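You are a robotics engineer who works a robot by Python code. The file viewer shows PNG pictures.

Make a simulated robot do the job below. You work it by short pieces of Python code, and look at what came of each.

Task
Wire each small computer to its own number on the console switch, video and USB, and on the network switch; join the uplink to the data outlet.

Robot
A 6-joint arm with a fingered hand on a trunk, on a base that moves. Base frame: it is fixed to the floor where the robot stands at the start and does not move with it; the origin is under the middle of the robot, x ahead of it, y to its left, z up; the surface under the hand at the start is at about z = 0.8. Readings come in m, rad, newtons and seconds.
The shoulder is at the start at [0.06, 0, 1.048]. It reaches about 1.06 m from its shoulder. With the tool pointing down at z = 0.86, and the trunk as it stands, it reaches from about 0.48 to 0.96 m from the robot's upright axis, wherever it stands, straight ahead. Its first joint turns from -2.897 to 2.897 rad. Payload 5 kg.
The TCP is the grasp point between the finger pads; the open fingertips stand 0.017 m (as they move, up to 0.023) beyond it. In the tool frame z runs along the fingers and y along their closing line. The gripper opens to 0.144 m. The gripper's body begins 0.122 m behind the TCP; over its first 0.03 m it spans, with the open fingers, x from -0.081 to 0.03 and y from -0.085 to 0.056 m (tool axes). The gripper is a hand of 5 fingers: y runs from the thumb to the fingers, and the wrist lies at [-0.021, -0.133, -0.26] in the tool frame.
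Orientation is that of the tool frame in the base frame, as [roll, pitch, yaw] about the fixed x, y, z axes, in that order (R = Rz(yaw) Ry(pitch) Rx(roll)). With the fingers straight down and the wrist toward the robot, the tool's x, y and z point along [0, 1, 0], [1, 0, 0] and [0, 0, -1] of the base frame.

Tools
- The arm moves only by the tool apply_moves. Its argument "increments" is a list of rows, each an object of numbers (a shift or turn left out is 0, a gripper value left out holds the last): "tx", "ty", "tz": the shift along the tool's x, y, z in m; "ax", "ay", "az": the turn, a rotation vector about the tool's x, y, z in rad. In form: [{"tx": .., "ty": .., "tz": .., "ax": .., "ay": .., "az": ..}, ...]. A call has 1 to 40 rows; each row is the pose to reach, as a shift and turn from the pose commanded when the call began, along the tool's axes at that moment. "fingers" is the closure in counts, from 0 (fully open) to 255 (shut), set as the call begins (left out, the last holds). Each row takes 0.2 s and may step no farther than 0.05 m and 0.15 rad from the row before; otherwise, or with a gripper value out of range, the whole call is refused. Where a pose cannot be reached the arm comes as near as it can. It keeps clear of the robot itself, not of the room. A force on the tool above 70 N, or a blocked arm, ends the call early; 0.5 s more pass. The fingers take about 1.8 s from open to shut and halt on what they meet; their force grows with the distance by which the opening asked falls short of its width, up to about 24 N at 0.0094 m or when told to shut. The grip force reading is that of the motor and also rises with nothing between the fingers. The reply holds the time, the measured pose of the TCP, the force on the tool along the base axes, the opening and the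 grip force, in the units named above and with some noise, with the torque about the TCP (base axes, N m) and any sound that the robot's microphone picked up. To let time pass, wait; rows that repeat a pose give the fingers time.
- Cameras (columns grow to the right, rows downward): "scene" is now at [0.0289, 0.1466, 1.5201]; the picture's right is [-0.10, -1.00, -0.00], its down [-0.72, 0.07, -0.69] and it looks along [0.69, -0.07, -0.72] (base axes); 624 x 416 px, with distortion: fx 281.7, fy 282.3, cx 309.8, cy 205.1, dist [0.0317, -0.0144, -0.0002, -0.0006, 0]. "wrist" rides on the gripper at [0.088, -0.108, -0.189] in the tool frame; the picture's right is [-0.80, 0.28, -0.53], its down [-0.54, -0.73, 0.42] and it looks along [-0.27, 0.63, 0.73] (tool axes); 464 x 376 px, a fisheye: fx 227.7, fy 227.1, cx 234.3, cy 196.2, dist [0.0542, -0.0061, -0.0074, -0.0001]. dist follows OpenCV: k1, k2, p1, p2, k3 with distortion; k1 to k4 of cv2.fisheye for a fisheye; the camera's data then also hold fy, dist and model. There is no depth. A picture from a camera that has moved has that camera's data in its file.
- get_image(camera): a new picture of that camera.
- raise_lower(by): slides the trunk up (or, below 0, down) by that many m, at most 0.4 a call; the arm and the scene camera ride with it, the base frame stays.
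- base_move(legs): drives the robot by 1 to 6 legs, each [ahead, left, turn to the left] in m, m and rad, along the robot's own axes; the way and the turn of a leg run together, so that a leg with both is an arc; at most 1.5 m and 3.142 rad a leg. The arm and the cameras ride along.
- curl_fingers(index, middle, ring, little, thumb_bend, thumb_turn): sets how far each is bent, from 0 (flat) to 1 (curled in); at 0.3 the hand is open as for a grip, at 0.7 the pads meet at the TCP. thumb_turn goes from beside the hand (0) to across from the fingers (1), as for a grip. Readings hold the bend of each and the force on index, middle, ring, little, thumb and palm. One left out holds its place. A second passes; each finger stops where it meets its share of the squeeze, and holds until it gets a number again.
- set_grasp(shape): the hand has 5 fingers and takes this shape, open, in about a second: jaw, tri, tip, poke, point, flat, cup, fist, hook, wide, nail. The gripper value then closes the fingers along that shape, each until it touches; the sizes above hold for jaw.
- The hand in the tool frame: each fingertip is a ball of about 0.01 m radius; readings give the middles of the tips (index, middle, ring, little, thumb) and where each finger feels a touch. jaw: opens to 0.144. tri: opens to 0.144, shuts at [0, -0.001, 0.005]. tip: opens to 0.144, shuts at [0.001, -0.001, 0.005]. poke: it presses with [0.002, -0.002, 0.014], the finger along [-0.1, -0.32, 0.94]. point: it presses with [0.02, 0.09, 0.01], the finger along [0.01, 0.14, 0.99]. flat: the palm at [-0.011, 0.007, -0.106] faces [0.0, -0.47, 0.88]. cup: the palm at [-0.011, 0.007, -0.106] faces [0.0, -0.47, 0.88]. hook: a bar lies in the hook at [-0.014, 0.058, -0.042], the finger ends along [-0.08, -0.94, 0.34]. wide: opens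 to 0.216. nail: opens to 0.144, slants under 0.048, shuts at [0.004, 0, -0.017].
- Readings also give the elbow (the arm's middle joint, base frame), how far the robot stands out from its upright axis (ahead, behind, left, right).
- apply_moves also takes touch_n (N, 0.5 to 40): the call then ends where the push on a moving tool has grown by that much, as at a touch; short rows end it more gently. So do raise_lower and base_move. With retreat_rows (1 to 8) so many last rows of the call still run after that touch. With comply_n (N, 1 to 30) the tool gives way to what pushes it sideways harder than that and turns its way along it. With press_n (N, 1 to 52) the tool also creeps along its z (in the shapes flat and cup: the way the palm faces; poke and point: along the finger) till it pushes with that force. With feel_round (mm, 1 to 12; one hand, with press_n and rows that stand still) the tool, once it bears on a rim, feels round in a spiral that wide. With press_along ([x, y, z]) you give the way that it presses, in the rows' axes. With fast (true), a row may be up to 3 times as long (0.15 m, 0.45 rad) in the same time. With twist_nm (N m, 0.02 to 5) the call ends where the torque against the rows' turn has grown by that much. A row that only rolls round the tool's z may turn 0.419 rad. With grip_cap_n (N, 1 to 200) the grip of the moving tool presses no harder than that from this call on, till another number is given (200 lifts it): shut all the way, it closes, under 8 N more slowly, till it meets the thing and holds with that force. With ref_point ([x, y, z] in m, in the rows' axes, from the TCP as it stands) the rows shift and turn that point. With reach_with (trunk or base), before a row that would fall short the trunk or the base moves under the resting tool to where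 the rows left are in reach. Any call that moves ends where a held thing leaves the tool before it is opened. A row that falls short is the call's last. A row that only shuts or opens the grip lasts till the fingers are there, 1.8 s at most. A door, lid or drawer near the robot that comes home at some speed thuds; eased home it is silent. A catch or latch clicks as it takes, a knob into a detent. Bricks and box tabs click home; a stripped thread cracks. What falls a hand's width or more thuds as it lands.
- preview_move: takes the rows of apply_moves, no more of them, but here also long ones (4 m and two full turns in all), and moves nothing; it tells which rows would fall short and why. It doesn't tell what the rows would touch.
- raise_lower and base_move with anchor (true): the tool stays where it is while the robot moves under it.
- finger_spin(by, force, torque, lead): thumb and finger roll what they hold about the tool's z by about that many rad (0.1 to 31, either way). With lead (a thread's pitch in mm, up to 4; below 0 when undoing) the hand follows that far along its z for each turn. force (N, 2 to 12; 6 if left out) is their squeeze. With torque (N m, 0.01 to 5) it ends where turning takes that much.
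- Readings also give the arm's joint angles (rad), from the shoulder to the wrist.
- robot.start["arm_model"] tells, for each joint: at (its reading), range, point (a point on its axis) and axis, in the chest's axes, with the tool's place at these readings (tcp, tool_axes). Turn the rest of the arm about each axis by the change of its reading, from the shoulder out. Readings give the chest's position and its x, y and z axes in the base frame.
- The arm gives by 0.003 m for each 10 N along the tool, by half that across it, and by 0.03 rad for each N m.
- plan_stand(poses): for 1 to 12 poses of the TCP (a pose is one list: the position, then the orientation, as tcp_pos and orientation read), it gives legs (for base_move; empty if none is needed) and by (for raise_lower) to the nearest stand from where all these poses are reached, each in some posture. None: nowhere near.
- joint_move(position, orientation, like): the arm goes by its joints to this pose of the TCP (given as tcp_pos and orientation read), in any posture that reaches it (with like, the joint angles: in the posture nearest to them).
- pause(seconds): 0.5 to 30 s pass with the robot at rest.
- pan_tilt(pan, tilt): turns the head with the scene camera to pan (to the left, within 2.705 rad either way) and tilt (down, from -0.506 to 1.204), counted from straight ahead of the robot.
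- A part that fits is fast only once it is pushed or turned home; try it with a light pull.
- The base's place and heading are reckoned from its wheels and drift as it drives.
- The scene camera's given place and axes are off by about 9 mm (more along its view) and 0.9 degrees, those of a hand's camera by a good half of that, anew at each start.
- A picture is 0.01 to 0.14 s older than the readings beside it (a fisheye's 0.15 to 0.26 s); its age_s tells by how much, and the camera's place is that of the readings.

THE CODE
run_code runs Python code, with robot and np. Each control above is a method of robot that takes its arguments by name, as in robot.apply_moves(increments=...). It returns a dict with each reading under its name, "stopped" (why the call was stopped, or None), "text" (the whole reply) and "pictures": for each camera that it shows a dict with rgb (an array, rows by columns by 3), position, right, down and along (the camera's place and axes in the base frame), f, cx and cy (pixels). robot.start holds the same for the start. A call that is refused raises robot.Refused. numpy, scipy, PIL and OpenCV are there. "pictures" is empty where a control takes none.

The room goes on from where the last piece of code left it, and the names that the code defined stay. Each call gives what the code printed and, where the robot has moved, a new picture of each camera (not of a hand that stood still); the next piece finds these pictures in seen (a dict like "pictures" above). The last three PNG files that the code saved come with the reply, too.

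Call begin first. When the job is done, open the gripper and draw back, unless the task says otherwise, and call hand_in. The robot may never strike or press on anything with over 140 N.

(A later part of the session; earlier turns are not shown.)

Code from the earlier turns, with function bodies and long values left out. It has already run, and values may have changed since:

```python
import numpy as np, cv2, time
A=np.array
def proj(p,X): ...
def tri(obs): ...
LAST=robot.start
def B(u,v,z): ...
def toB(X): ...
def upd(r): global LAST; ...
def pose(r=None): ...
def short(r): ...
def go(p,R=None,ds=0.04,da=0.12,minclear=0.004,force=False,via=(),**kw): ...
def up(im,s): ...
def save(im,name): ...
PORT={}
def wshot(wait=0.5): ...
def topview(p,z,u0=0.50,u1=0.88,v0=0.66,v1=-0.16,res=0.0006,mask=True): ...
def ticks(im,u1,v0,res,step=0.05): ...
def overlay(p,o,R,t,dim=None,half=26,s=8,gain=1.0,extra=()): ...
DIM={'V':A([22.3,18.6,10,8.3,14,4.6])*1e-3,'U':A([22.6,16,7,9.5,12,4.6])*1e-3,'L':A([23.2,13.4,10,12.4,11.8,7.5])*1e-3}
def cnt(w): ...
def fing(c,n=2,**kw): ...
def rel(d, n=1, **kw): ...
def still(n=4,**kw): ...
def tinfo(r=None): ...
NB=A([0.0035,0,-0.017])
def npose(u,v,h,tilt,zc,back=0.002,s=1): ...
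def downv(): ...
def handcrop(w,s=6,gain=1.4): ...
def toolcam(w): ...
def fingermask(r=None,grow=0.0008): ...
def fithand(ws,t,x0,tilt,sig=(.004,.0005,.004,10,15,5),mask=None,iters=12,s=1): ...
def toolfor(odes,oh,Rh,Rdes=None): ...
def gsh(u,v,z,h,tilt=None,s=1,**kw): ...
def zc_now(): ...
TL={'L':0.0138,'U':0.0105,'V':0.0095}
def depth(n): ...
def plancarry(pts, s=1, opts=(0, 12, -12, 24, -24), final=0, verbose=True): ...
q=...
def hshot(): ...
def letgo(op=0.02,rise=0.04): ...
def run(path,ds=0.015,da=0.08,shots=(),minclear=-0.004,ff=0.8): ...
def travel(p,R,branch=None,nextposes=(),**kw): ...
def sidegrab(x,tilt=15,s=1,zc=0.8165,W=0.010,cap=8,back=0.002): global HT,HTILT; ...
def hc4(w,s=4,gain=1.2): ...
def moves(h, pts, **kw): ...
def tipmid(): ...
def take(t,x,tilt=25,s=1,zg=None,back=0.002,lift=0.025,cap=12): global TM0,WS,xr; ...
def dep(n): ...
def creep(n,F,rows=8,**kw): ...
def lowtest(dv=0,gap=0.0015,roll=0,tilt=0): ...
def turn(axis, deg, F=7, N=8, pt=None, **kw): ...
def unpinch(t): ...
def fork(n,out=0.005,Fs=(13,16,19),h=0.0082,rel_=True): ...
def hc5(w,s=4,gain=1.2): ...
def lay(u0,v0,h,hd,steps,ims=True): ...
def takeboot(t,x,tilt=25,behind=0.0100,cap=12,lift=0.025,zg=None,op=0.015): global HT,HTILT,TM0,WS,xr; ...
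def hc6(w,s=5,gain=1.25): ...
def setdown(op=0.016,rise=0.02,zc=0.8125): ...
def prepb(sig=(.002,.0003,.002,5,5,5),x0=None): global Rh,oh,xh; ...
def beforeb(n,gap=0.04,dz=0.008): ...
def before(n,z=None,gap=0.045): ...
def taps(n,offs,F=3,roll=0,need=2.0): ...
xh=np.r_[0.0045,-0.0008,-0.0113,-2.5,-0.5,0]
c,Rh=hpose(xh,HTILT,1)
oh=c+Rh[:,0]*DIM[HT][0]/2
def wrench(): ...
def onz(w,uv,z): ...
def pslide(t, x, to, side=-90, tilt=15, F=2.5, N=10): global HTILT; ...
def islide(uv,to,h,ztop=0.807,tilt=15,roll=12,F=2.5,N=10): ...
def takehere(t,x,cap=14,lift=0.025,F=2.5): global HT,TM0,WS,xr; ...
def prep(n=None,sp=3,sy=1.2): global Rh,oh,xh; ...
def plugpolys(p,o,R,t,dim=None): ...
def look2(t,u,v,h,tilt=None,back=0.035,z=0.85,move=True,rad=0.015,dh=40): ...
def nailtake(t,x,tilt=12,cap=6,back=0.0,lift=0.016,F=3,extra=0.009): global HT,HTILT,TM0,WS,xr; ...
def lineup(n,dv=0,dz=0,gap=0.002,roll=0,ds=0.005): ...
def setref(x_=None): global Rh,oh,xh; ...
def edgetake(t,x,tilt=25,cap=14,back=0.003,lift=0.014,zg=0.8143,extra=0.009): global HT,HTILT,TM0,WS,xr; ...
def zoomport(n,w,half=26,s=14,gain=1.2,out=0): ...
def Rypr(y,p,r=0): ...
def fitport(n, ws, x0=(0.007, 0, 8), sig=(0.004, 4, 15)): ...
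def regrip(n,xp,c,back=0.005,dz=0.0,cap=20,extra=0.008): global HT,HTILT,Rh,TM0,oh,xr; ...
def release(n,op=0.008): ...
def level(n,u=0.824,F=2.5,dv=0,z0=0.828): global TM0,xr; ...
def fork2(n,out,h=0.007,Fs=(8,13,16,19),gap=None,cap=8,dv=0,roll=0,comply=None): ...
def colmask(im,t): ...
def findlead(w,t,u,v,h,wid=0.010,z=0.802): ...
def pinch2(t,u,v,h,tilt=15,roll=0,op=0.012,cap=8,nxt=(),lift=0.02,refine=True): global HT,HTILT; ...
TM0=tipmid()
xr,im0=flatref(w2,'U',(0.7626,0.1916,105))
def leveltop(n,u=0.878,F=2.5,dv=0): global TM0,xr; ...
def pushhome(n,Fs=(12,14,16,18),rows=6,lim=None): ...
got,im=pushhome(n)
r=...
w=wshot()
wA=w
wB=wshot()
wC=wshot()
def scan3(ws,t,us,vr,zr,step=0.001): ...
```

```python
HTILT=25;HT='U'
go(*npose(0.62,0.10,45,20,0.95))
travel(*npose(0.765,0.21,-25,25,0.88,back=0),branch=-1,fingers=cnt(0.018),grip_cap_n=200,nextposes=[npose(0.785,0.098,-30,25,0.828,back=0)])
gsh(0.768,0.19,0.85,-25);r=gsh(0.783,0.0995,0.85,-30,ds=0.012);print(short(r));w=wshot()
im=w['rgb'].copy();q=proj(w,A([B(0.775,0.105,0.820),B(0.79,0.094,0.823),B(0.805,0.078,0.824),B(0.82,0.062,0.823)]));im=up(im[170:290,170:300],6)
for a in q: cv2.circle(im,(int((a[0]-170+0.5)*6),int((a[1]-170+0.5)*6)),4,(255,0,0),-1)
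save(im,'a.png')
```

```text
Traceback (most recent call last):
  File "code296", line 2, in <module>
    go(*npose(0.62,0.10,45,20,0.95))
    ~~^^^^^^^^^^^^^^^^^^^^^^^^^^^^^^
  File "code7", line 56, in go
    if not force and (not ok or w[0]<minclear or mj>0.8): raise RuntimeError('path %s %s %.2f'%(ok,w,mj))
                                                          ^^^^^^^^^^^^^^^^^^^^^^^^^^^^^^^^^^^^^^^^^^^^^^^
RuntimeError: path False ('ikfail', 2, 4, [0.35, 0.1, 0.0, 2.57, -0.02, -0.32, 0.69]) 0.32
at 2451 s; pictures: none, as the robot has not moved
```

```python
go(*npose(0.66,-0.02,55,20,0.97))
travel(*npose(0.765,0.21,-25,25,0.90,back=0),branch=-1,fingers=cnt(0.018),grip_cap_n=200,nextposes=[npose(0.785,0.098,-30,25,0.828,back=0)])
gsh(0.768,0.19,0.85,-25);r=gsh(0.783,0.0995,0.85,-30,ds=0.012);print(short(r));w=wshot()
im=w['rgb'].copy();q=proj(w,A([B(0.775,0.105,0.820),B(0.79,0.094,0.823),B(0.805,0.078,0.824),B(0.82,0.062,0.823)]));im=up(im[170:290,170:300],6)
for a in q: cv2.circle(im,(int((a[0]-170+0.5)*6),int((a[1]-170+0.5)*6)),4,(255,0,0),-1)
save(im,'a.png')
```

```text
jmove B[0.7692 0.2082 1.0024] F[ 0.  -0.5 -0.5] w0.0355 ff0.0 st=None  [-0.374, 0.553, 0.0, 1.663, 2.848, -1.55, 0.208]
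B[0.7869 0.0959 0.8332] F[ 0.1 -0.2 -0.9] w0.0190 ff0.0 st=None
at 2464 s; pictures: scene, wrist, a.png
```

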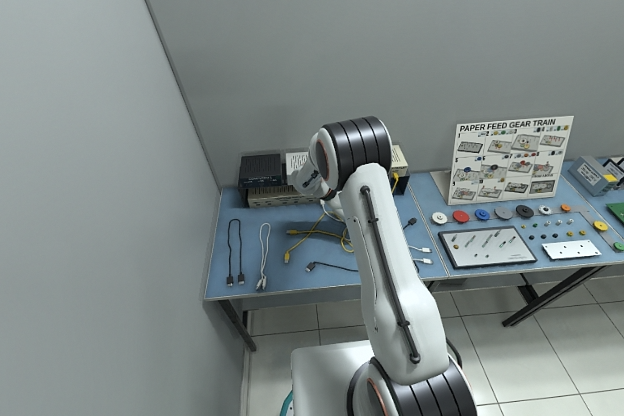

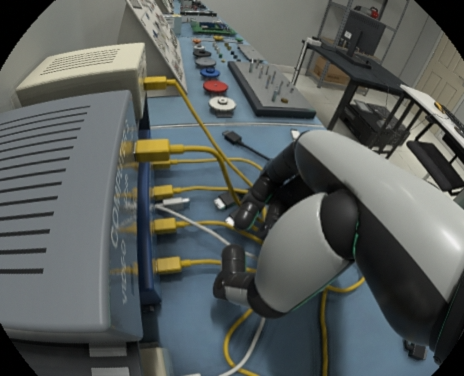

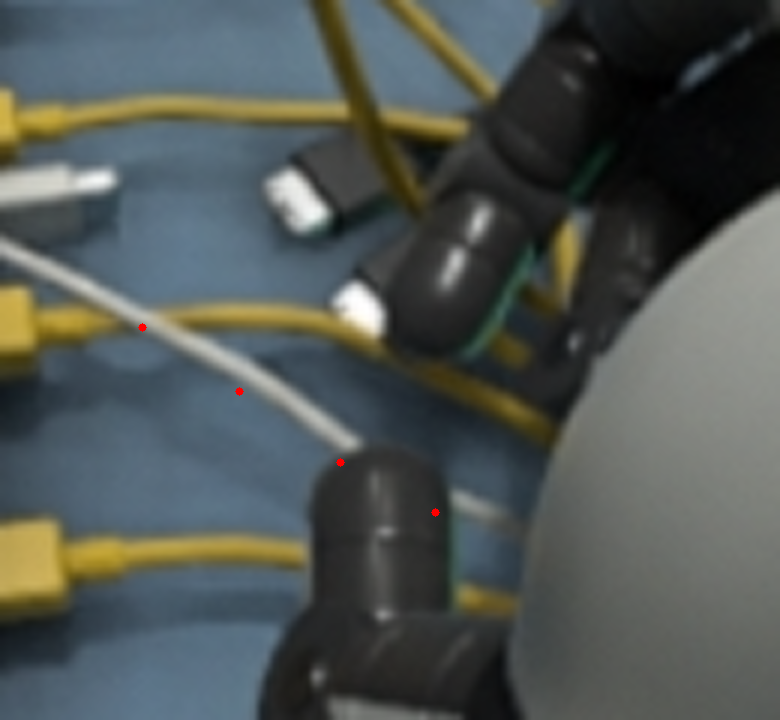

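```python
r=gsh(0.7825,0.0975,0.828,-30,ds=0.005);w1=wshot();r=still(7,fingers=255,grip_cap_n=8);print(short(r),tinfo());w2=wshot()
rel([-0.003,0.003,0.015],n=4);w3=wshot();save(np.hstack([up(w_['rgb'][170:290,140:290],3.4) for w_ in (w1,w2,w3)]),'a.png')
```

```text
B[0.7866 0.0984 0.8111] F[-0.7  0.4 -0.4] w0.0000 ff8.3 st=None  ff[0.0, 0.0, 0.0, 0.0, 0.0, 0.0] tipI[0.0069, 0.0065, -0.0141] tipT[0.0039, -0.0107, -0.017] touchINone touchTNone
at 2471 s; pictures: scene, wrist, a.png
```

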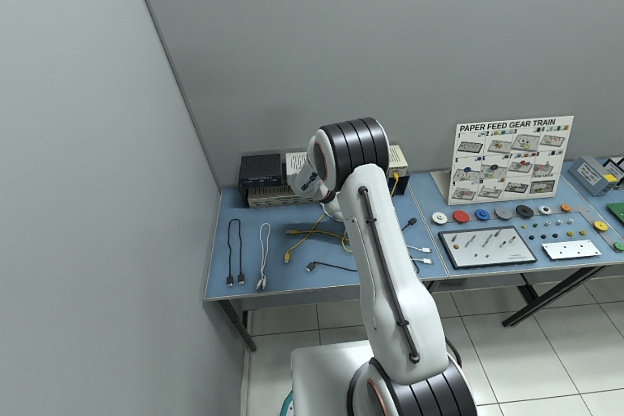

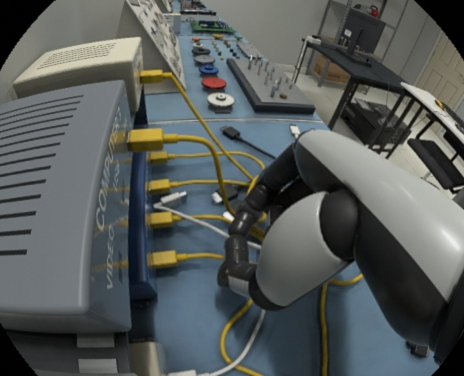

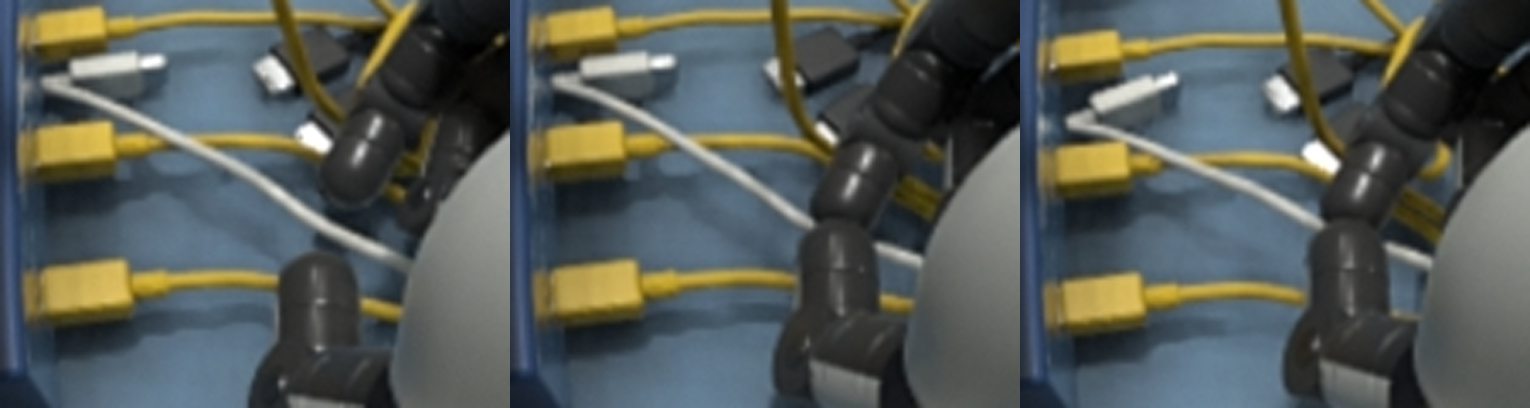

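```python
path=plancarry([(0.775,0.115,0.89,-28),(0.765,0.14,0.95,-20),(0.745,0.19,0.975,0),(0.735,0.24,0.975,25)],final=1)
run(path,ds=0.008,da=0.05,shots=(1,3),ff=-1)
```

```text
plan 0.21 [-0.34  0.29  0.    2.23  1.95 -0.72 -0.14]
0 B[0.7799 0.1133 0.8724] F[ 1.3  0.3 -0.3] w0.0000 ff7.9 st=None  0.1 []
1 B[0.7677 0.1398 0.9324] F[0.2 0.3 0. ] w0.0000 ff8.3 st=None  0.0 []
2 B[0.747  0.1896 0.958 ] F[-0.6  0.  -0.5] w0.0000 ff8.3 st=None  0.0 []
3 B[0.7394 0.242  0.9579] F[-1.4 -0.7 -0.2] w0.0000 ff8.2 st=None  0.0 []
at 2481 s; pictures: scene, wrist, a.png
```

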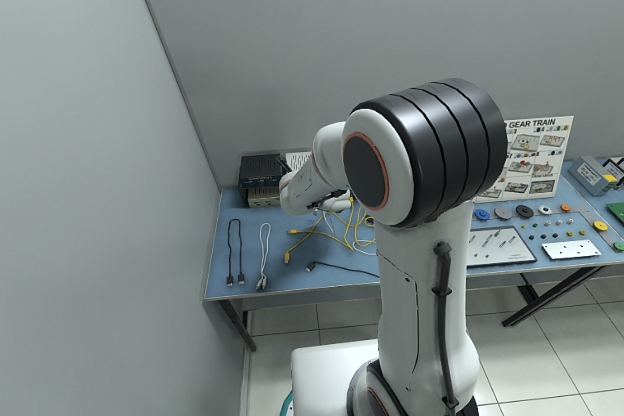

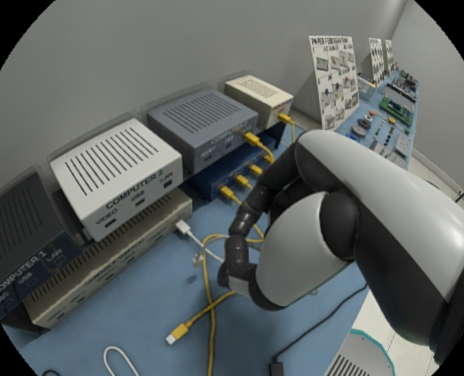

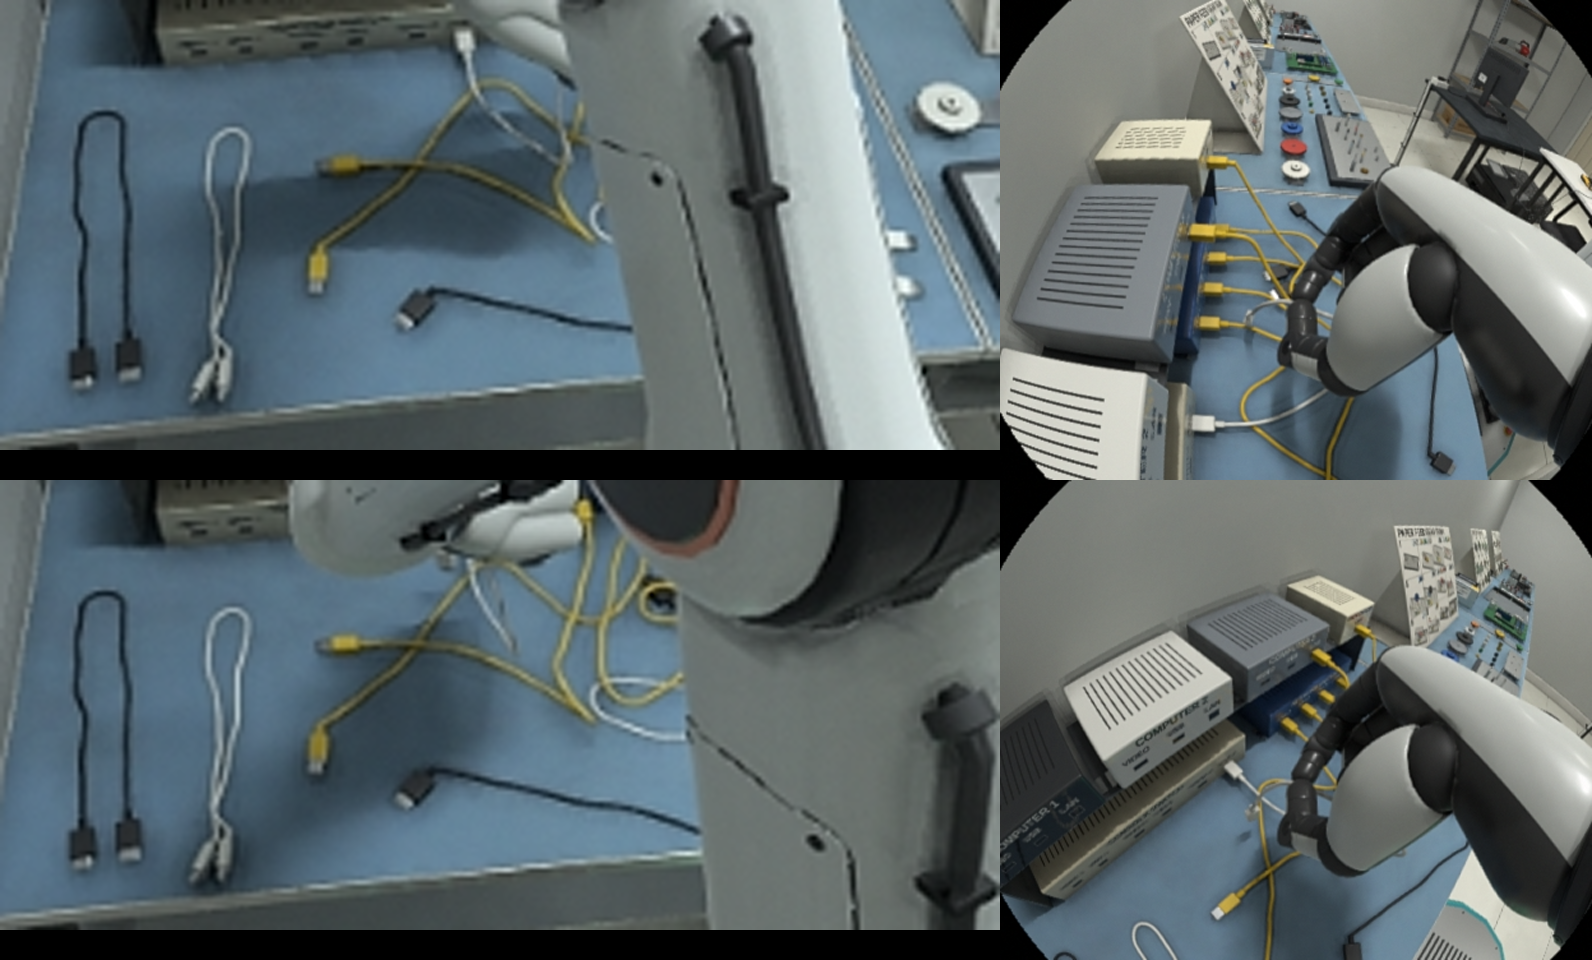

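```python
gsh(0.755,0.285,0.975,25,ds=0.008);upd(robot.pause(seconds=3));w=wshot();h_=hshot()
c2=proj(h_,B(0.79,0.31,0.86)[None])[0].astype(int);print(c2)
save(np.hstack([np.clip(up(w['rgb'][215:295,160:240],9)*1.4,0,255).astype(np.uint8),up(h_['rgb'][c2[1]-36:c2[1]+36,c2[0]-36:c2[0]+36],10)]),'b.png')
```

```text
[298 208]
at 2487 s; pictures: scene, wrist, b.png
```

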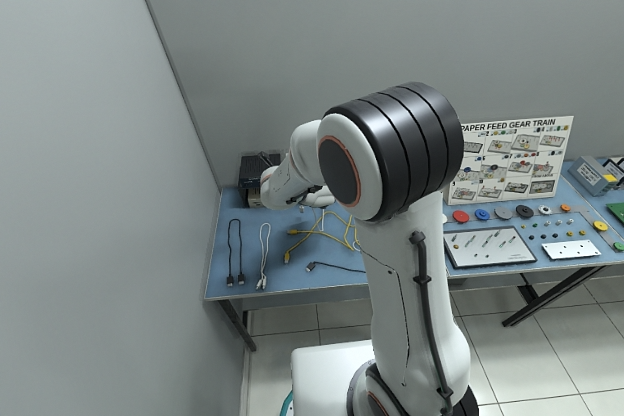

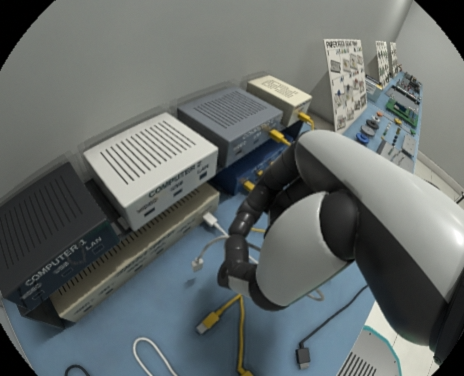

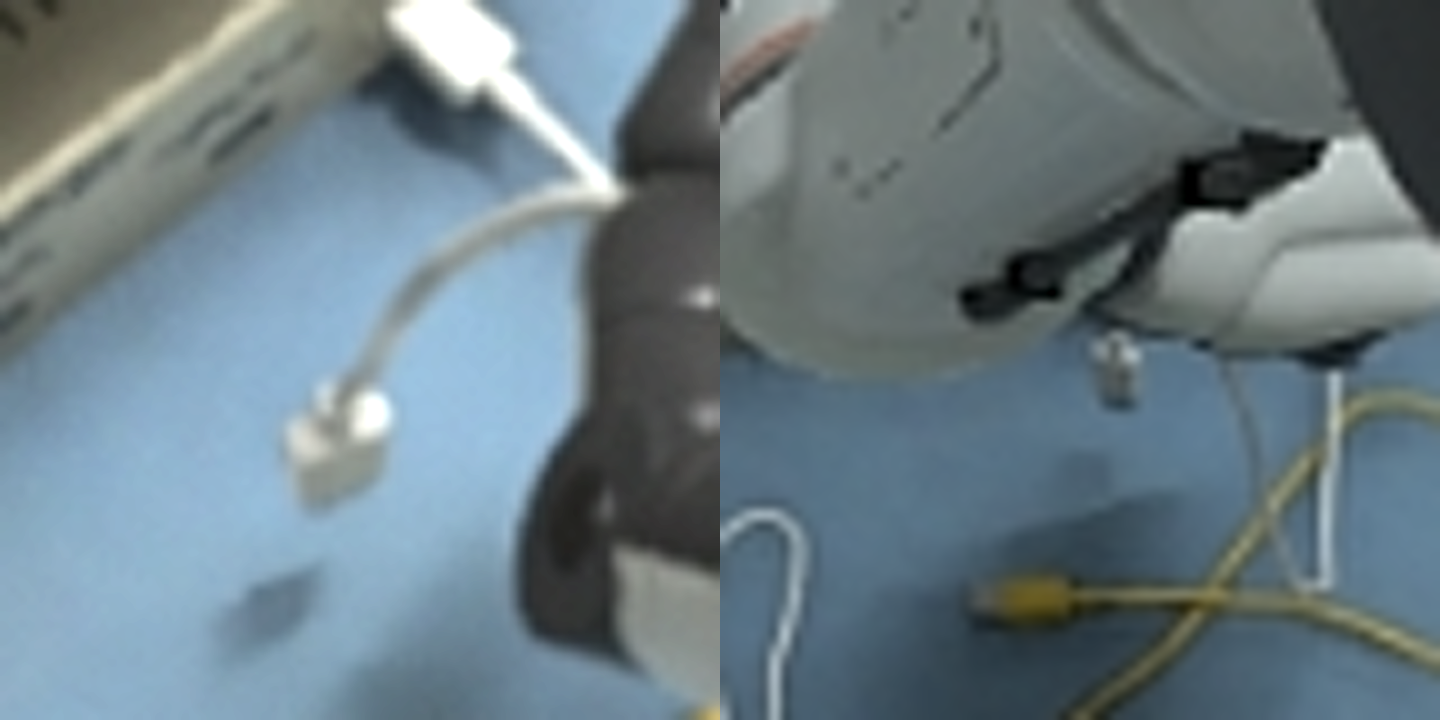

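```python
X,e=tri([(h_,A([301.7,212.0])),(w,A([197.,269.5]))]);b=toB(X);print(b,e)
A_,B_=onz(w,(160+288/9,215+440/9),b[2]+0.032),onz(w,(160+392/9,215+405/9),b[2]+0.032);wd=np.degrees(np.arctan2(*(A_-B_)[[1,0]]));print(A_,B_,wd)
```

```text
[0.7943 0.3003 0.8356] [0.18020313620370076, 0.5200848153264743]
[0.7964 0.3079 0.8676] [0.7897 0.2925 0.8676] 66.35340408184214
at 2487 s; pictures: none, as the robot has not moved
```

```python
gsh(0.785,0.292,0.96,5,ds=0.006);still(5)
im=lay(0.785,0.292,5,-15,[(0,0.941),(0.012,0.932),(0.032,0.915),(0.052,0.892),(0.072,0.868),(0.085,0.845)]);save(np.clip(im*1.2,0,255).astype(np.uint8),'a.png')
```

```text
at 2501 s; pictures: scene, wrist, a.png
```

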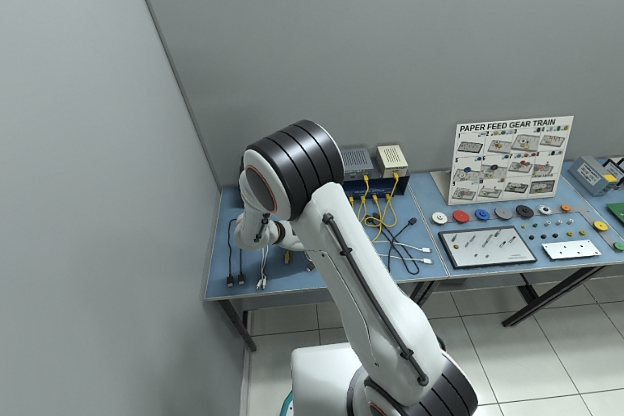

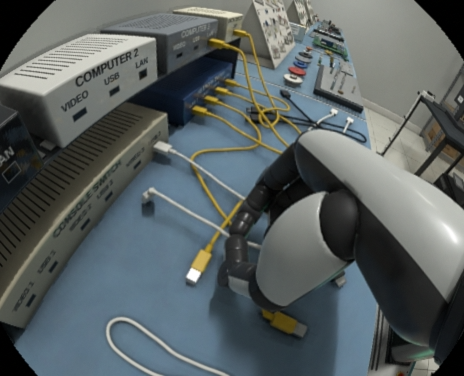

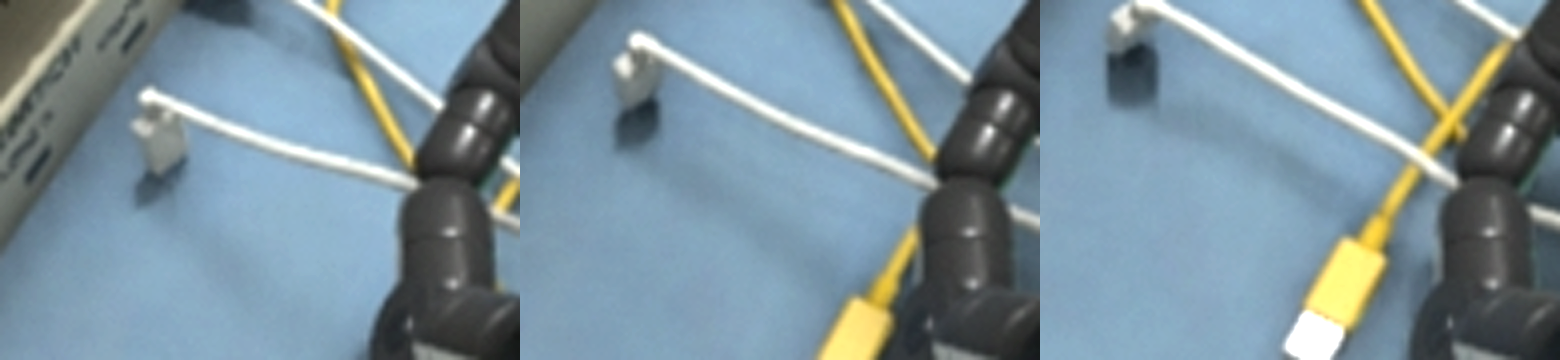

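```python
c=toB(pose()[0]+pose()[1]@NB);im=lay(c[0],c[1],5,-15,[(0.01,0.843),(0.022,0.838),(0.034,0.828)]);save(np.clip(im*1.2,0,255).astype(np.uint8),'a.png')
```

```text
at 2506 s; pictures: scene, wrist, a.png
```

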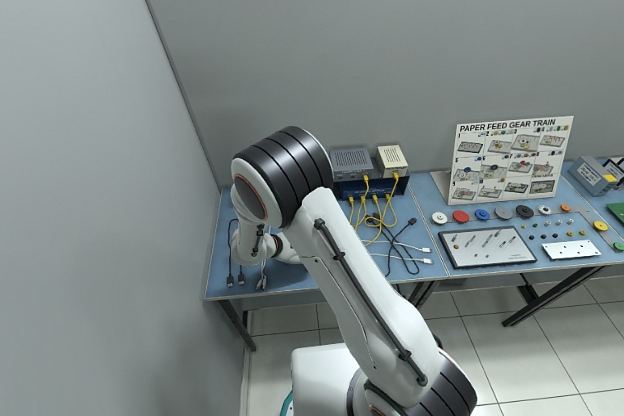

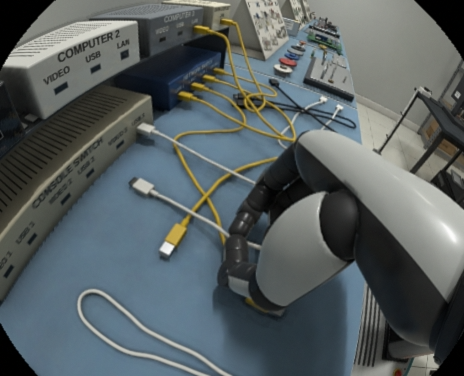

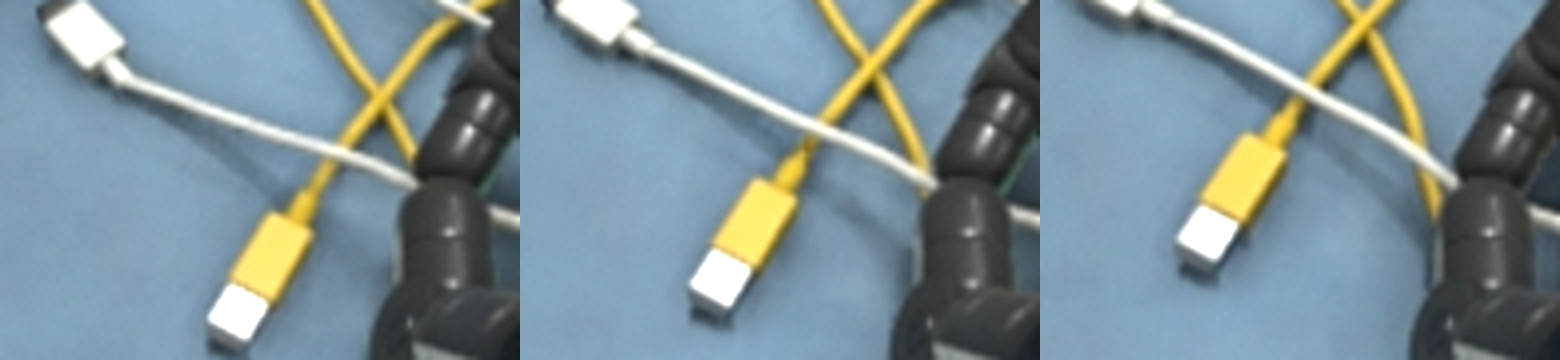

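```python
b=onz(wshot(),(143,187),0.807);print(b);letgo(0.02,0.05)
x,im0,w=look2('U',b[0],b[1],-8,tilt=25);save(im0,'a.png')
```

```text
[0.797  0.2983 0.807 ]
plug [ 0.797   0.2987 -2.4892] coarse [ 0.797  0.298 -8.   ] 0.94
at 2511 s; pictures: scene, wrist, a.png
```

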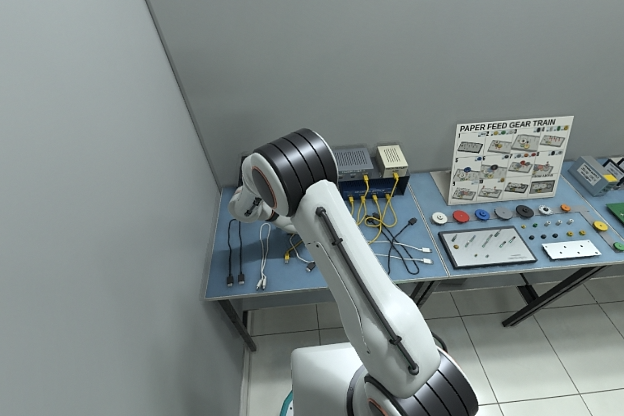

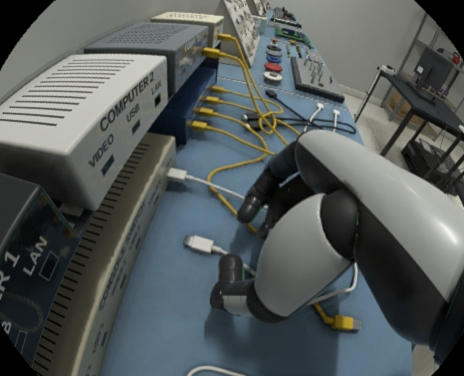

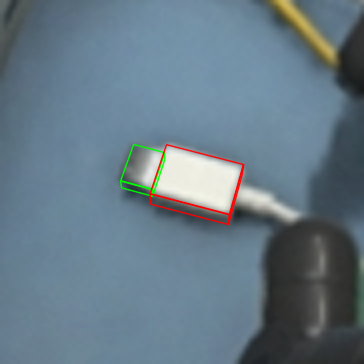

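```python
n='P3U';im=edgetake('U',x,back=0.005,zg=0.8144,lift=0.02);save(im,'b.png')
path=plancarry([(0.785,0.25,0.90,0),(0.785,0.16,0.965,0),(0.80,0.112,0.965,0)])
run(path,ds=0.01,da=0.06);im1=prep(n,sp=3);save(im1,'a.png')
```

```text
down zc 0.8119 ff[0.2, 0.0, 0.1, 0.1, 0.3, 0.0] tipI[0.0035, 0.0231, -0.0154] tipT[0.0032, -0.0239, -0.0177] touchINone touchT[-0.0014, -0.0145, -0.0057]
zc 0.8137
shut zc 0.8140 B[0.7982 0.2967 0.7971] F[ 0.3 -0.4  1.8] w0.0089 ff6.0 st=None  ff[5.5, 0.0, 0.1, 0.0, 5.2, 0.0] tipI[0.0044, 0.0141, -0.0158] tipT[0.0039, -0.0171, -0.018] touchI[-0.0001, 0.0073, -0.008] touchT[-0.0006, -0.0091, -0.0086]
up B[0.7989 0.2964 0.8175] F[ 1.1 -0.5  0. ] w0.0087 ff6.3 st=None  ff[5.1, 0.1, 0.1, 0.1, 5.2, 0.1] tipI[0.005, 0.0142, -0.0143] tipT[0.0039, -0.0171, -0.018] touchI[-0.0015, 0.0073, -0.0078] touchT[-0.0028, -0.0085, -0.0077]
flatref [ 0.0017 -0.0009 -0.007   5.0029 -0.2237 -0.0713]
plan 0.11 [-0.14  0.49  0.    1.93  2.24 -0.92 -0.14]
0 B[0.7892 0.2503 0.8833] F[-0.6 -0.6  0.1] w0.0083 ff5.4 st=None  5.0 []
1 B[0.7866 0.1605 0.9482] F[-0.3 -0.6 -0.1] w0.0083 ff6.3 st=None  5.8 []
2 B[0.8055 0.1119 0.9475] F[-0.5 -0.4 -0.2] w0.0083 ff6.3 st=None  5.3 []
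hand [  0.0003  -0.0011  -0.0065   5.9886 -10.1348  -0.0113] ref [ 0.0017 -0.0009 -0.007   5.0029 -0.2237 -0.0713] w 0.0083 ff[5.3, 0.0, 0.0, 0.0, 5.2, 0.0] tipI[0.0043, 0.0139, -0.0149] tipT[0.0029, -0.0168, -0.0175] touchI[-0.0013, 0.0076, -0.0068] touchT[-0.0028, -0.0088, -0.0071]
at 2532 s; pictures: scene, wrist, b.png, a.png
```

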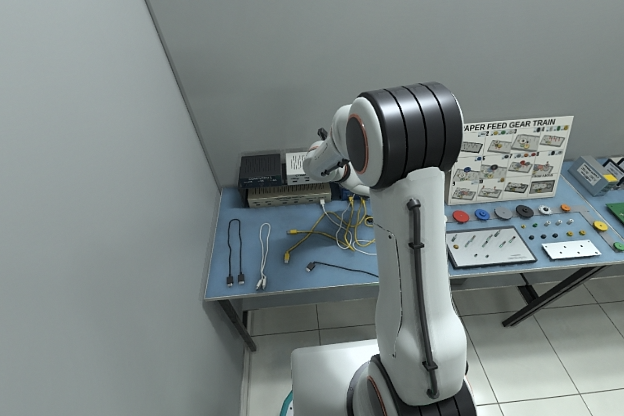

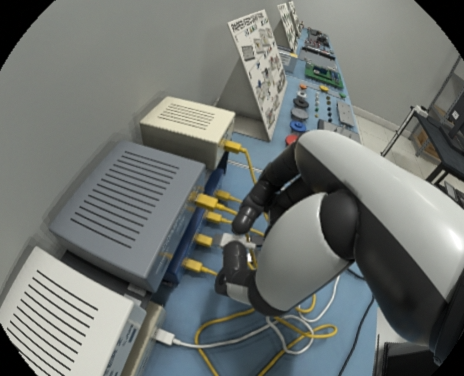

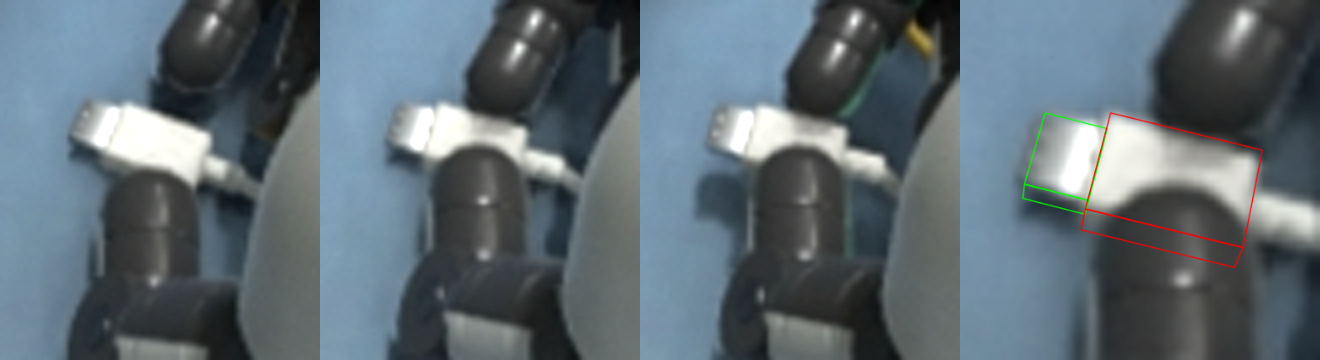

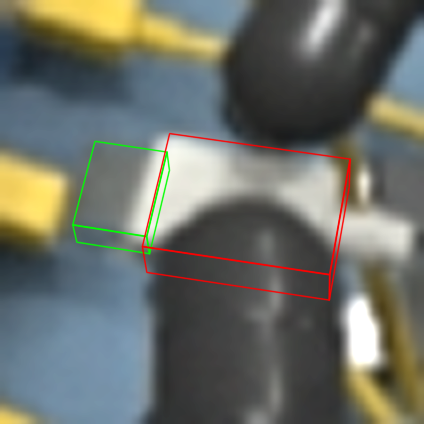

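```python
def leveltop(n,u=0.878,F=2.5,dv=0,cap=22,ztop=0.9655):
    global xr,TM0
    b=toB(PORT[n]);X=toB(pose()[0]+pose()[1]@NB);p,R=npose(u,b[1]+dv,-xr[3],HTILT,0.997,back=0.0);go(p+B(X[0]-u,0,0),R,ds=0.01,minclear=-0.004);go(p,R,ds=0.01,minclear=-0.004);w0=wshot()
    rel([0,0,-0.025],n=12,touch_n=1.5);still(6,press_n=F,press_along=downv());still(5,press_n=F,press_along=downv(),grip_cap_n=cap);z=zc_now();print('zc %.4f'%z,tinfo(),LAST['width'],LAST['mean force'])
    xr[4]=0;im=prep(n,sp=0.2,sy=4);w=wshot();p,R=pose();print('plug centre',toB(p+R@(oh-Rh[:,0]*DIM[HT][0]/2)),'expected z',ztop+DIM[HT][2]/2);xr=xh.copy();TM0=tipmid();TM0[1]=xr[1]
    rel([0,0,0.008],n=3);im2=prep(n,sp=2,sy=1)
    return np.hstack([handcrop(w0,4),handcrop(w,4),cv2.resize(im,(360,360)),cv2.resize(im2,(360,360))])
save(leveltop(n),'a.png')
```

```text
zc 0.9819 ff[12.2, 0.0, 0.1, 0.1, 11.7, 0.1] tipI[0.0053, 0.0146, -0.0147] tipT[0.0026, -0.0164, -0.0163] touchI[-0.0012, 0.0071, -0.0074] touchT[-0.002, -0.0087, -0.0069] 0.0075 [-0.11, -0.06, 2.56]
hand [ 0.0016 -0.0009 -0.0051  2.2248  0.0078  0.1018] ref [ 0.0017 -0.0009 -0.007   5.0029  0.     -0.0713] w 0.0074 ff[20.4, 0.1, 0.1, 0.1, 20.5, 0.1] tipI[0.0039, 0.0147, -0.0159] tipT[0.0033, -0.0171, -0.0169] touchI[-0.0028, 0.007, -0.0068] touchT[-0.002, -0.0086, -0.0066]
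plug centre [0.8827 0.1083 0.9702] expected z 0.969
hand [ 0.0013 -0.0013 -0.0055  3.2442 -2.3562  0.0538] ref [ 0.0016 -0.0009 -0.0051  2.2248  0.0078  0.1018] w 0.0072 ff[8.6, 0.0, 0.0, 0.1, 8.3, 0.0] tipI[0.004, 0.0144, -0.015] tipT[0.0035, -0.017, -0.0173] touchI[-0.0025, 0.0068, -0.0066] touchT[-0.0033, -0.009, -0.0069]
at 2544 s; pictures: scene, wrist, a.png
```

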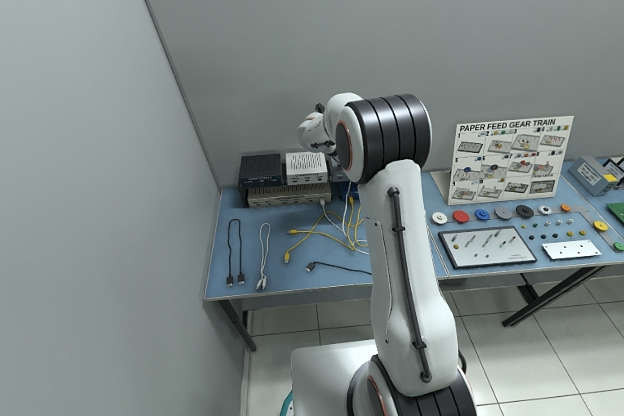

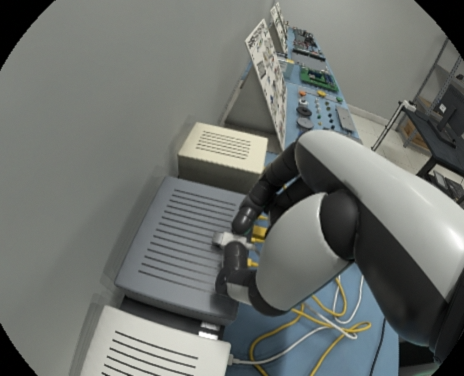

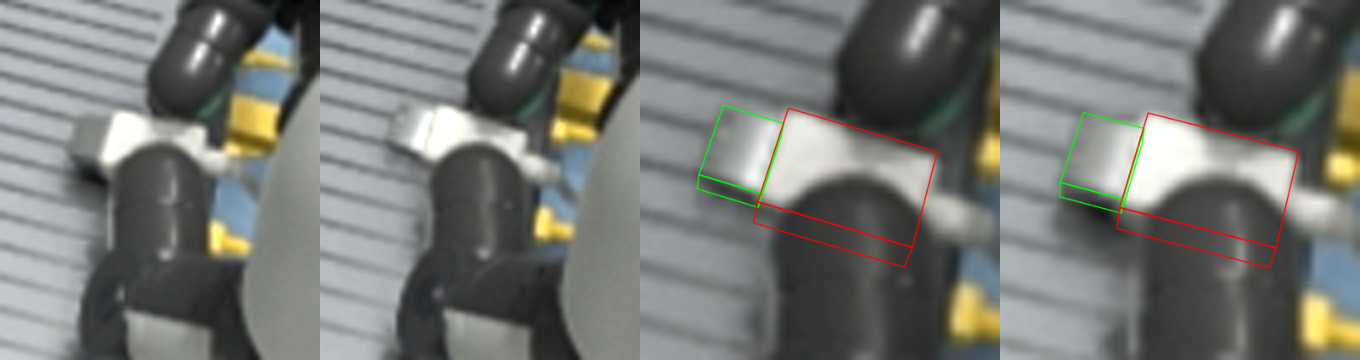

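```python
def reseat(dz=0.002,cap=22):
    global xr,TM0
    rel([0,0,-0.012],n=8,touch_n=1.5);still(5,press_n=1.5,press_along=downv());z0=zc_now()
    still(4,grip_cap_n=2);print('loose',LAST['width'],tinfo());rel([0,0,-dz-0.0006],n=4);still(3);print('zc %.4f -> %.4f'%(z0,zc_now()),LAST['mean force'],LAST['width'],tinfo())
    still(8,grip_cap_n=cap);print('tight',LAST['mean force'],LAST['width'],tinfo());xr[2]-=dz*0.9;xr[4]=0
    im=prep(n,sp=0.2,sy=4);p,R=pose();print('plug centre',toB(p+R@(oh-Rh[:,0]*DIM[HT][0]/2)));xr=xh.copy();TM0=tipmid();TM0[1]=xr[1]
    rel([0,0,0.008],n=3);return np.hstack([im,prep(n,sp=2,sy=1)])
save(reseat(0.0022),'a.png')
```

```text
loose 0.0084 ff[3.3, 0.1, 0.0, 0.0, 3.1, 0.0] tipI[0.0043, 0.0131, -0.0157] tipT[0.0035, -0.0172, -0.0178] touchI[-0.0005, 0.0073, -0.0084] touchT[-0.0019, -0.0089, -0.0071]
zc 0.9821 -> 0.9809 [0.4, 0.58, 3.8] 0.0091 ff[3.7, 0.1, 0.0, 0.0, 4.0, 0.0] tipI[0.0043, 0.0131, -0.0157] tipT[0.0035, -0.0172, -0.0178] touchI[-0.0005, 0.0073, -0.0088] touchT[-0.0007, -0.0095, -0.0088]
tight [-0.08, 0.41, 4.54] 0.0078 ff[20.4, 0.0, 0.0, 0.0, 20.4, 0.0] tipI[0.005, 0.0138, -0.0149] tipT[0.0035, -0.0172, -0.0178] touchI[-0.0003, 0.0077, -0.0085] touchT[-0.0016, -0.009, -0.0071]
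hand [ 0.0029 -0.0017 -0.0077  3.5053  0.008   0.1018] ref [ 0.0016 -0.0009 -0.007   2.2248  0.      0.1018] w 0.0078 ff[20.3, 0.0, 0.0, 0.0, 20.4, 0.1] tipI[0.005, 0.0138, -0.0149] tipT[0.0035, -0.0172, -0.0178] touchI[-0.0013, 0.0066, -0.0079] touchT[-0.0016, -0.0084, -0.0075]
plug centre [0.8824 0.1087 0.9724]
hand [ 0.0031 -0.0018 -0.0074  5.0286 -4.0295  0.0622] ref [ 0.0029 -0.0017 -0.0077  3.5053  0.008   0.1018] w 0.0077 ff[9.2, 0.1, 0.0, 0.0, 8.8, 0.1] tipI[0.0052, 0.0135, -0.0154] tipT[0.0035, -0.0172, -0.0178] touchI[0.0002, 0.0073, -0.008] touchT[-0.0028, -0.0086, -0.0077]
at 2555 s; pictures: scene, wrist, a.png
```

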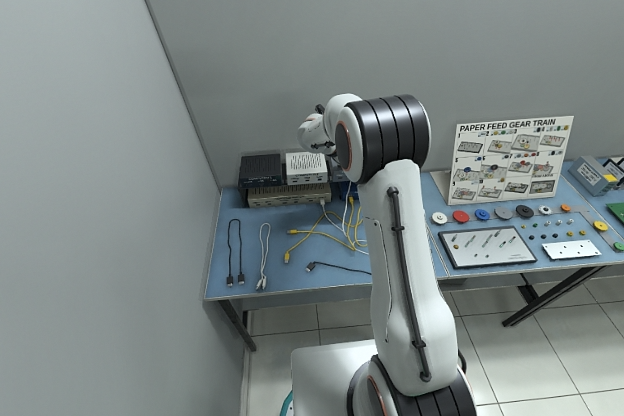

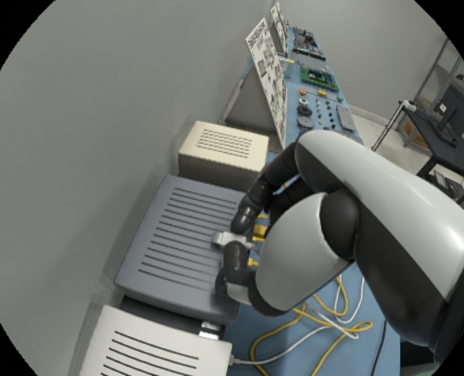

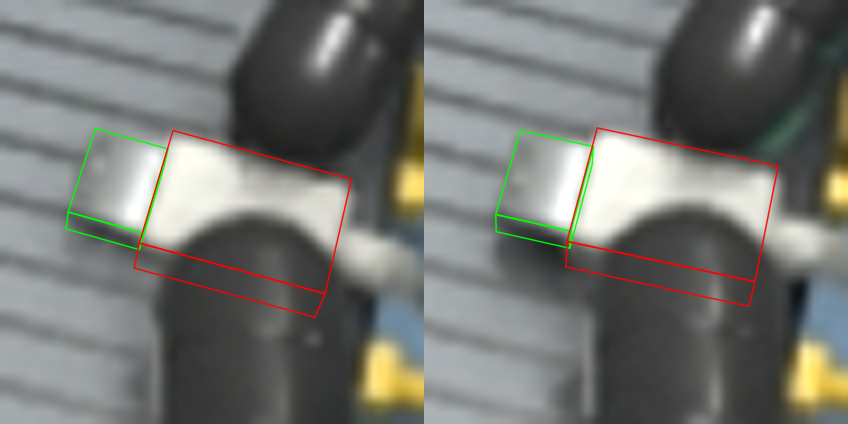

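```python
def prep2(y=None,sp=5,sy=0.5):
    global xh,oh,Rh
    ws=[wshot(0.3),wshot(0.3)];y=xr[1] if y is None else y
    xh,sd,(oh,Rh)=fithand(ws,HT,np.r_[xr[0],y,xr[2],xr[3],xh[4],0],HTILT,sig=(.002,.00005,.002,sy,sp,0.3));print('hand',np.round(xh,4),'ref',np.round(xr,4),'w',LAST['width'],tinfo())
    return overlay(toolcam(ws[-1]),oh,Rh,HT,gain=1.2)
xr=A([0.0025,-0.0007,-0.0062,3.3,0,0]);setref();rel([-0.065,0,0.002],n=8)
p,R=toolfor(PORT[n]+B(-TL[HT]-0.016,0,0.002),oh,Rh);go(p,R,ds=0.008,minclear=-0.004);im1=prep2();still(10);im2=prep2();save(np.hstack([im1,im2]),'a.png')
```

```text
hand [ 0.003  -0.0007 -0.006   3.3234 -2.0069  0.0194] ref [ 0.0025 -0.0007 -0.0062  3.3     0.      0.    ] w 0.0072 ff[8.8, 0.1, 0.1, 0.0, 8.8, 0.0] tipI[0.0052, 0.0135, -0.0154] tipT[0.0041, -0.0165, -0.0168] touchI[0.0, 0.007, -0.0082] touchT[-0.0014, -0.0095, -0.0067]
hand [ 0.003  -0.0007 -0.006   3.2156 -2.2071  0.0221] ref [ 0.0025 -0.0007 -0.0062  3.3     0.      0.    ] w 0.0072 ff[8.9, 0.0, 0.0, 0.1, 8.7, 0.0] tipI[0.0052, 0.0135, -0.0154] tipT[0.0041, -0.0165, -0.0168] touchI[-0.0005, 0.0066, -0.0082] touchT[-0.0011, -0.0094, -0.0069]
at 2563 s; pictures: scene, wrist, a.png
```

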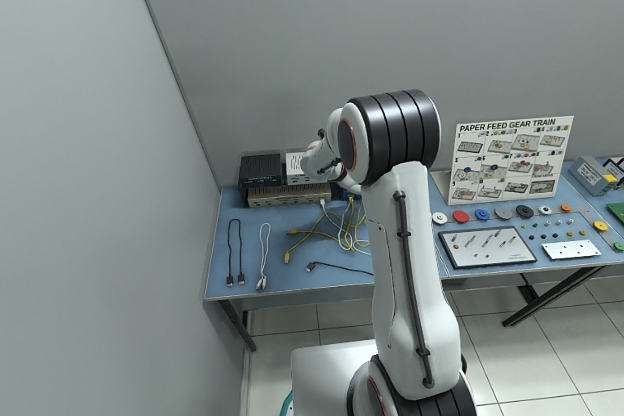

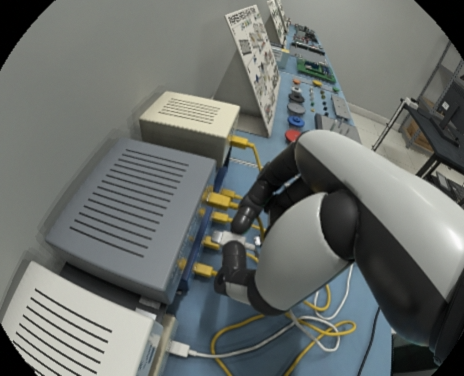

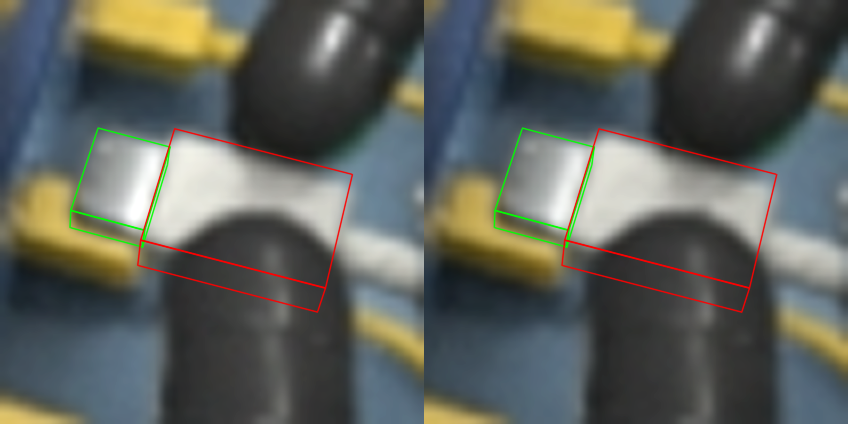

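```python
lineup(n,0,0,roll=-1);w1=wshot();print(depth(n),LAST['width']);d,w,r=creep(n,3,rows=10);wrench()
save(np.hstack([zoomport(n,w_,s=8,out=o_) for w_,o_ in ((w1,0.0125),(w,0.009))]),'a.png')
```

```text
align corr mm [ 2.  -2.6 -0.9]
[-1.773   0.2157 -0.1956] 0.0072
creep 3 N depth [ 2.3  0.2 -0.4] F [-2.2  1.  -0. ] ff[19.0, 0.0, 0.0, 0.1, 19.4, 0.0] tipI[0.0043, 0.0132, -0.0152] tipT[0.0041, -0.0165, -0.0168] touchI[-0.0024, 0.0069, -0.007] touchT[-0.0015, -0.0095, -0.0069] []
F [-2.39  0.57 -0.09] torque about tip Nmm [ 7. -9.  5.] rt [0.0217 0.0009 0.0067]
at 2573 s; pictures: scene, wrist, a.png
```

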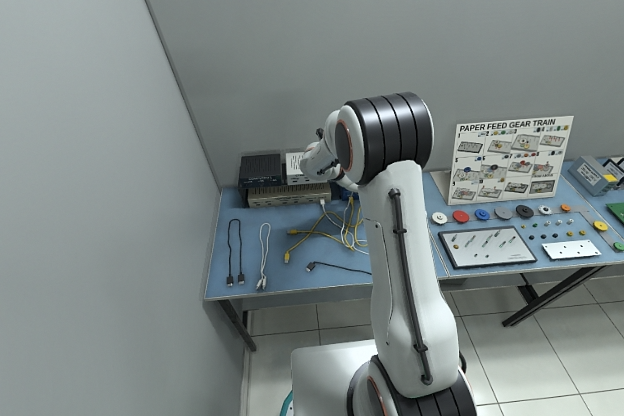

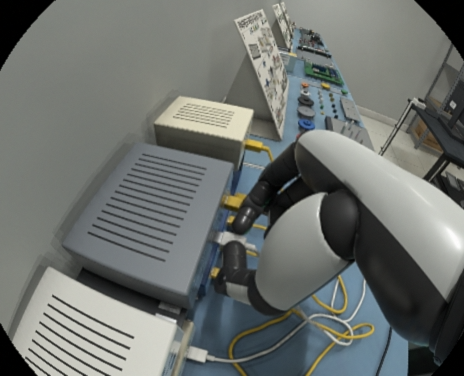

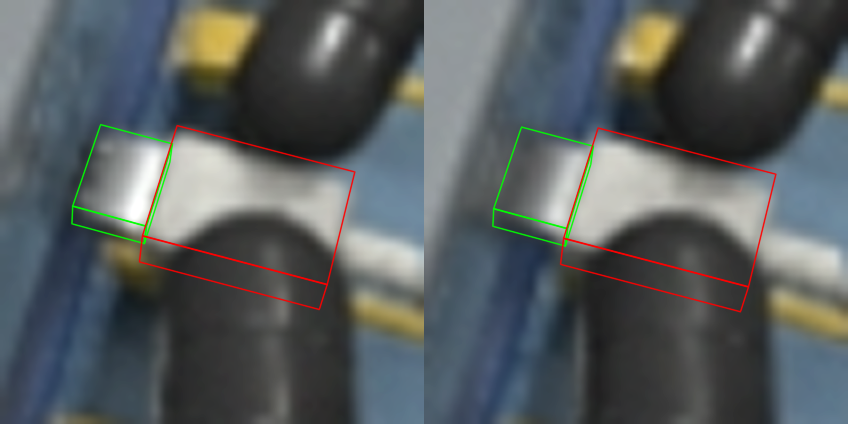

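```python
d,w1,r=turn(0,-2,5);d,w2,r=turn(0,3.5,7);wrench();d,w3,r=turn(0,-1.5,9);wrench();print(LAST['width'])
save(np.hstack([zoomport(n,w_,s=8,out=0.006) for w_ in (w1,w2,w3)]),'a.png')
```

```text
turn 0 -2 depth [ 4.8  0.8 -0.6] F [-5.6  0.4  0.2] ff[20.1, 0.0, 0.0, 0.0, 20.0, 0.1] tipI[0.0043, 0.0132, -0.0152] tipT[0.0035, -0.0173, -0.0175] touchI[-0.0021, 0.0074, -0.0071] touchT[-0.0013, -0.0092, -0.0076] []
turn 0 3.5 depth [ 5.5 -0.1 -0.3] F [-6.  -0.5  0.5] ff[21.9, 0.0, 0.1, 0.1, 20.0, 0.1] tipI[0.0043, 0.0132, -0.0152] tipT[0.0035, -0.0173, -0.0175] touchI[-0.0025, 0.0062, -0.0063] touchT[-0.0021, -0.0091, -0.0072] []
F [-5.76 -0.59  0.75] torque about tip Nmm [-39.  42. -18.] rt [0.0217 0.0007 0.0067]
turn 0 -1.5 depth [ 6.1 -0.8 -0.8] F [-8.  -2.   0.5] ff[21.6, 0.0, 0.0, 0.1, 19.7, 0.0] tipI[0.0043, 0.0132, -0.0152] tipT[0.0023, -0.0175, -0.0179] touchI[-0.002, 0.007, -0.0062] touchT[-0.0041, -0.0097, -0.007] []
F [-8.53 -1.89  0.77] torque about tip Nmm [-27.  12.  30.] rt [0.0217 0.0009 0.0067]
0.007
at 2586 s; pictures: scene, wrist, a.png
```

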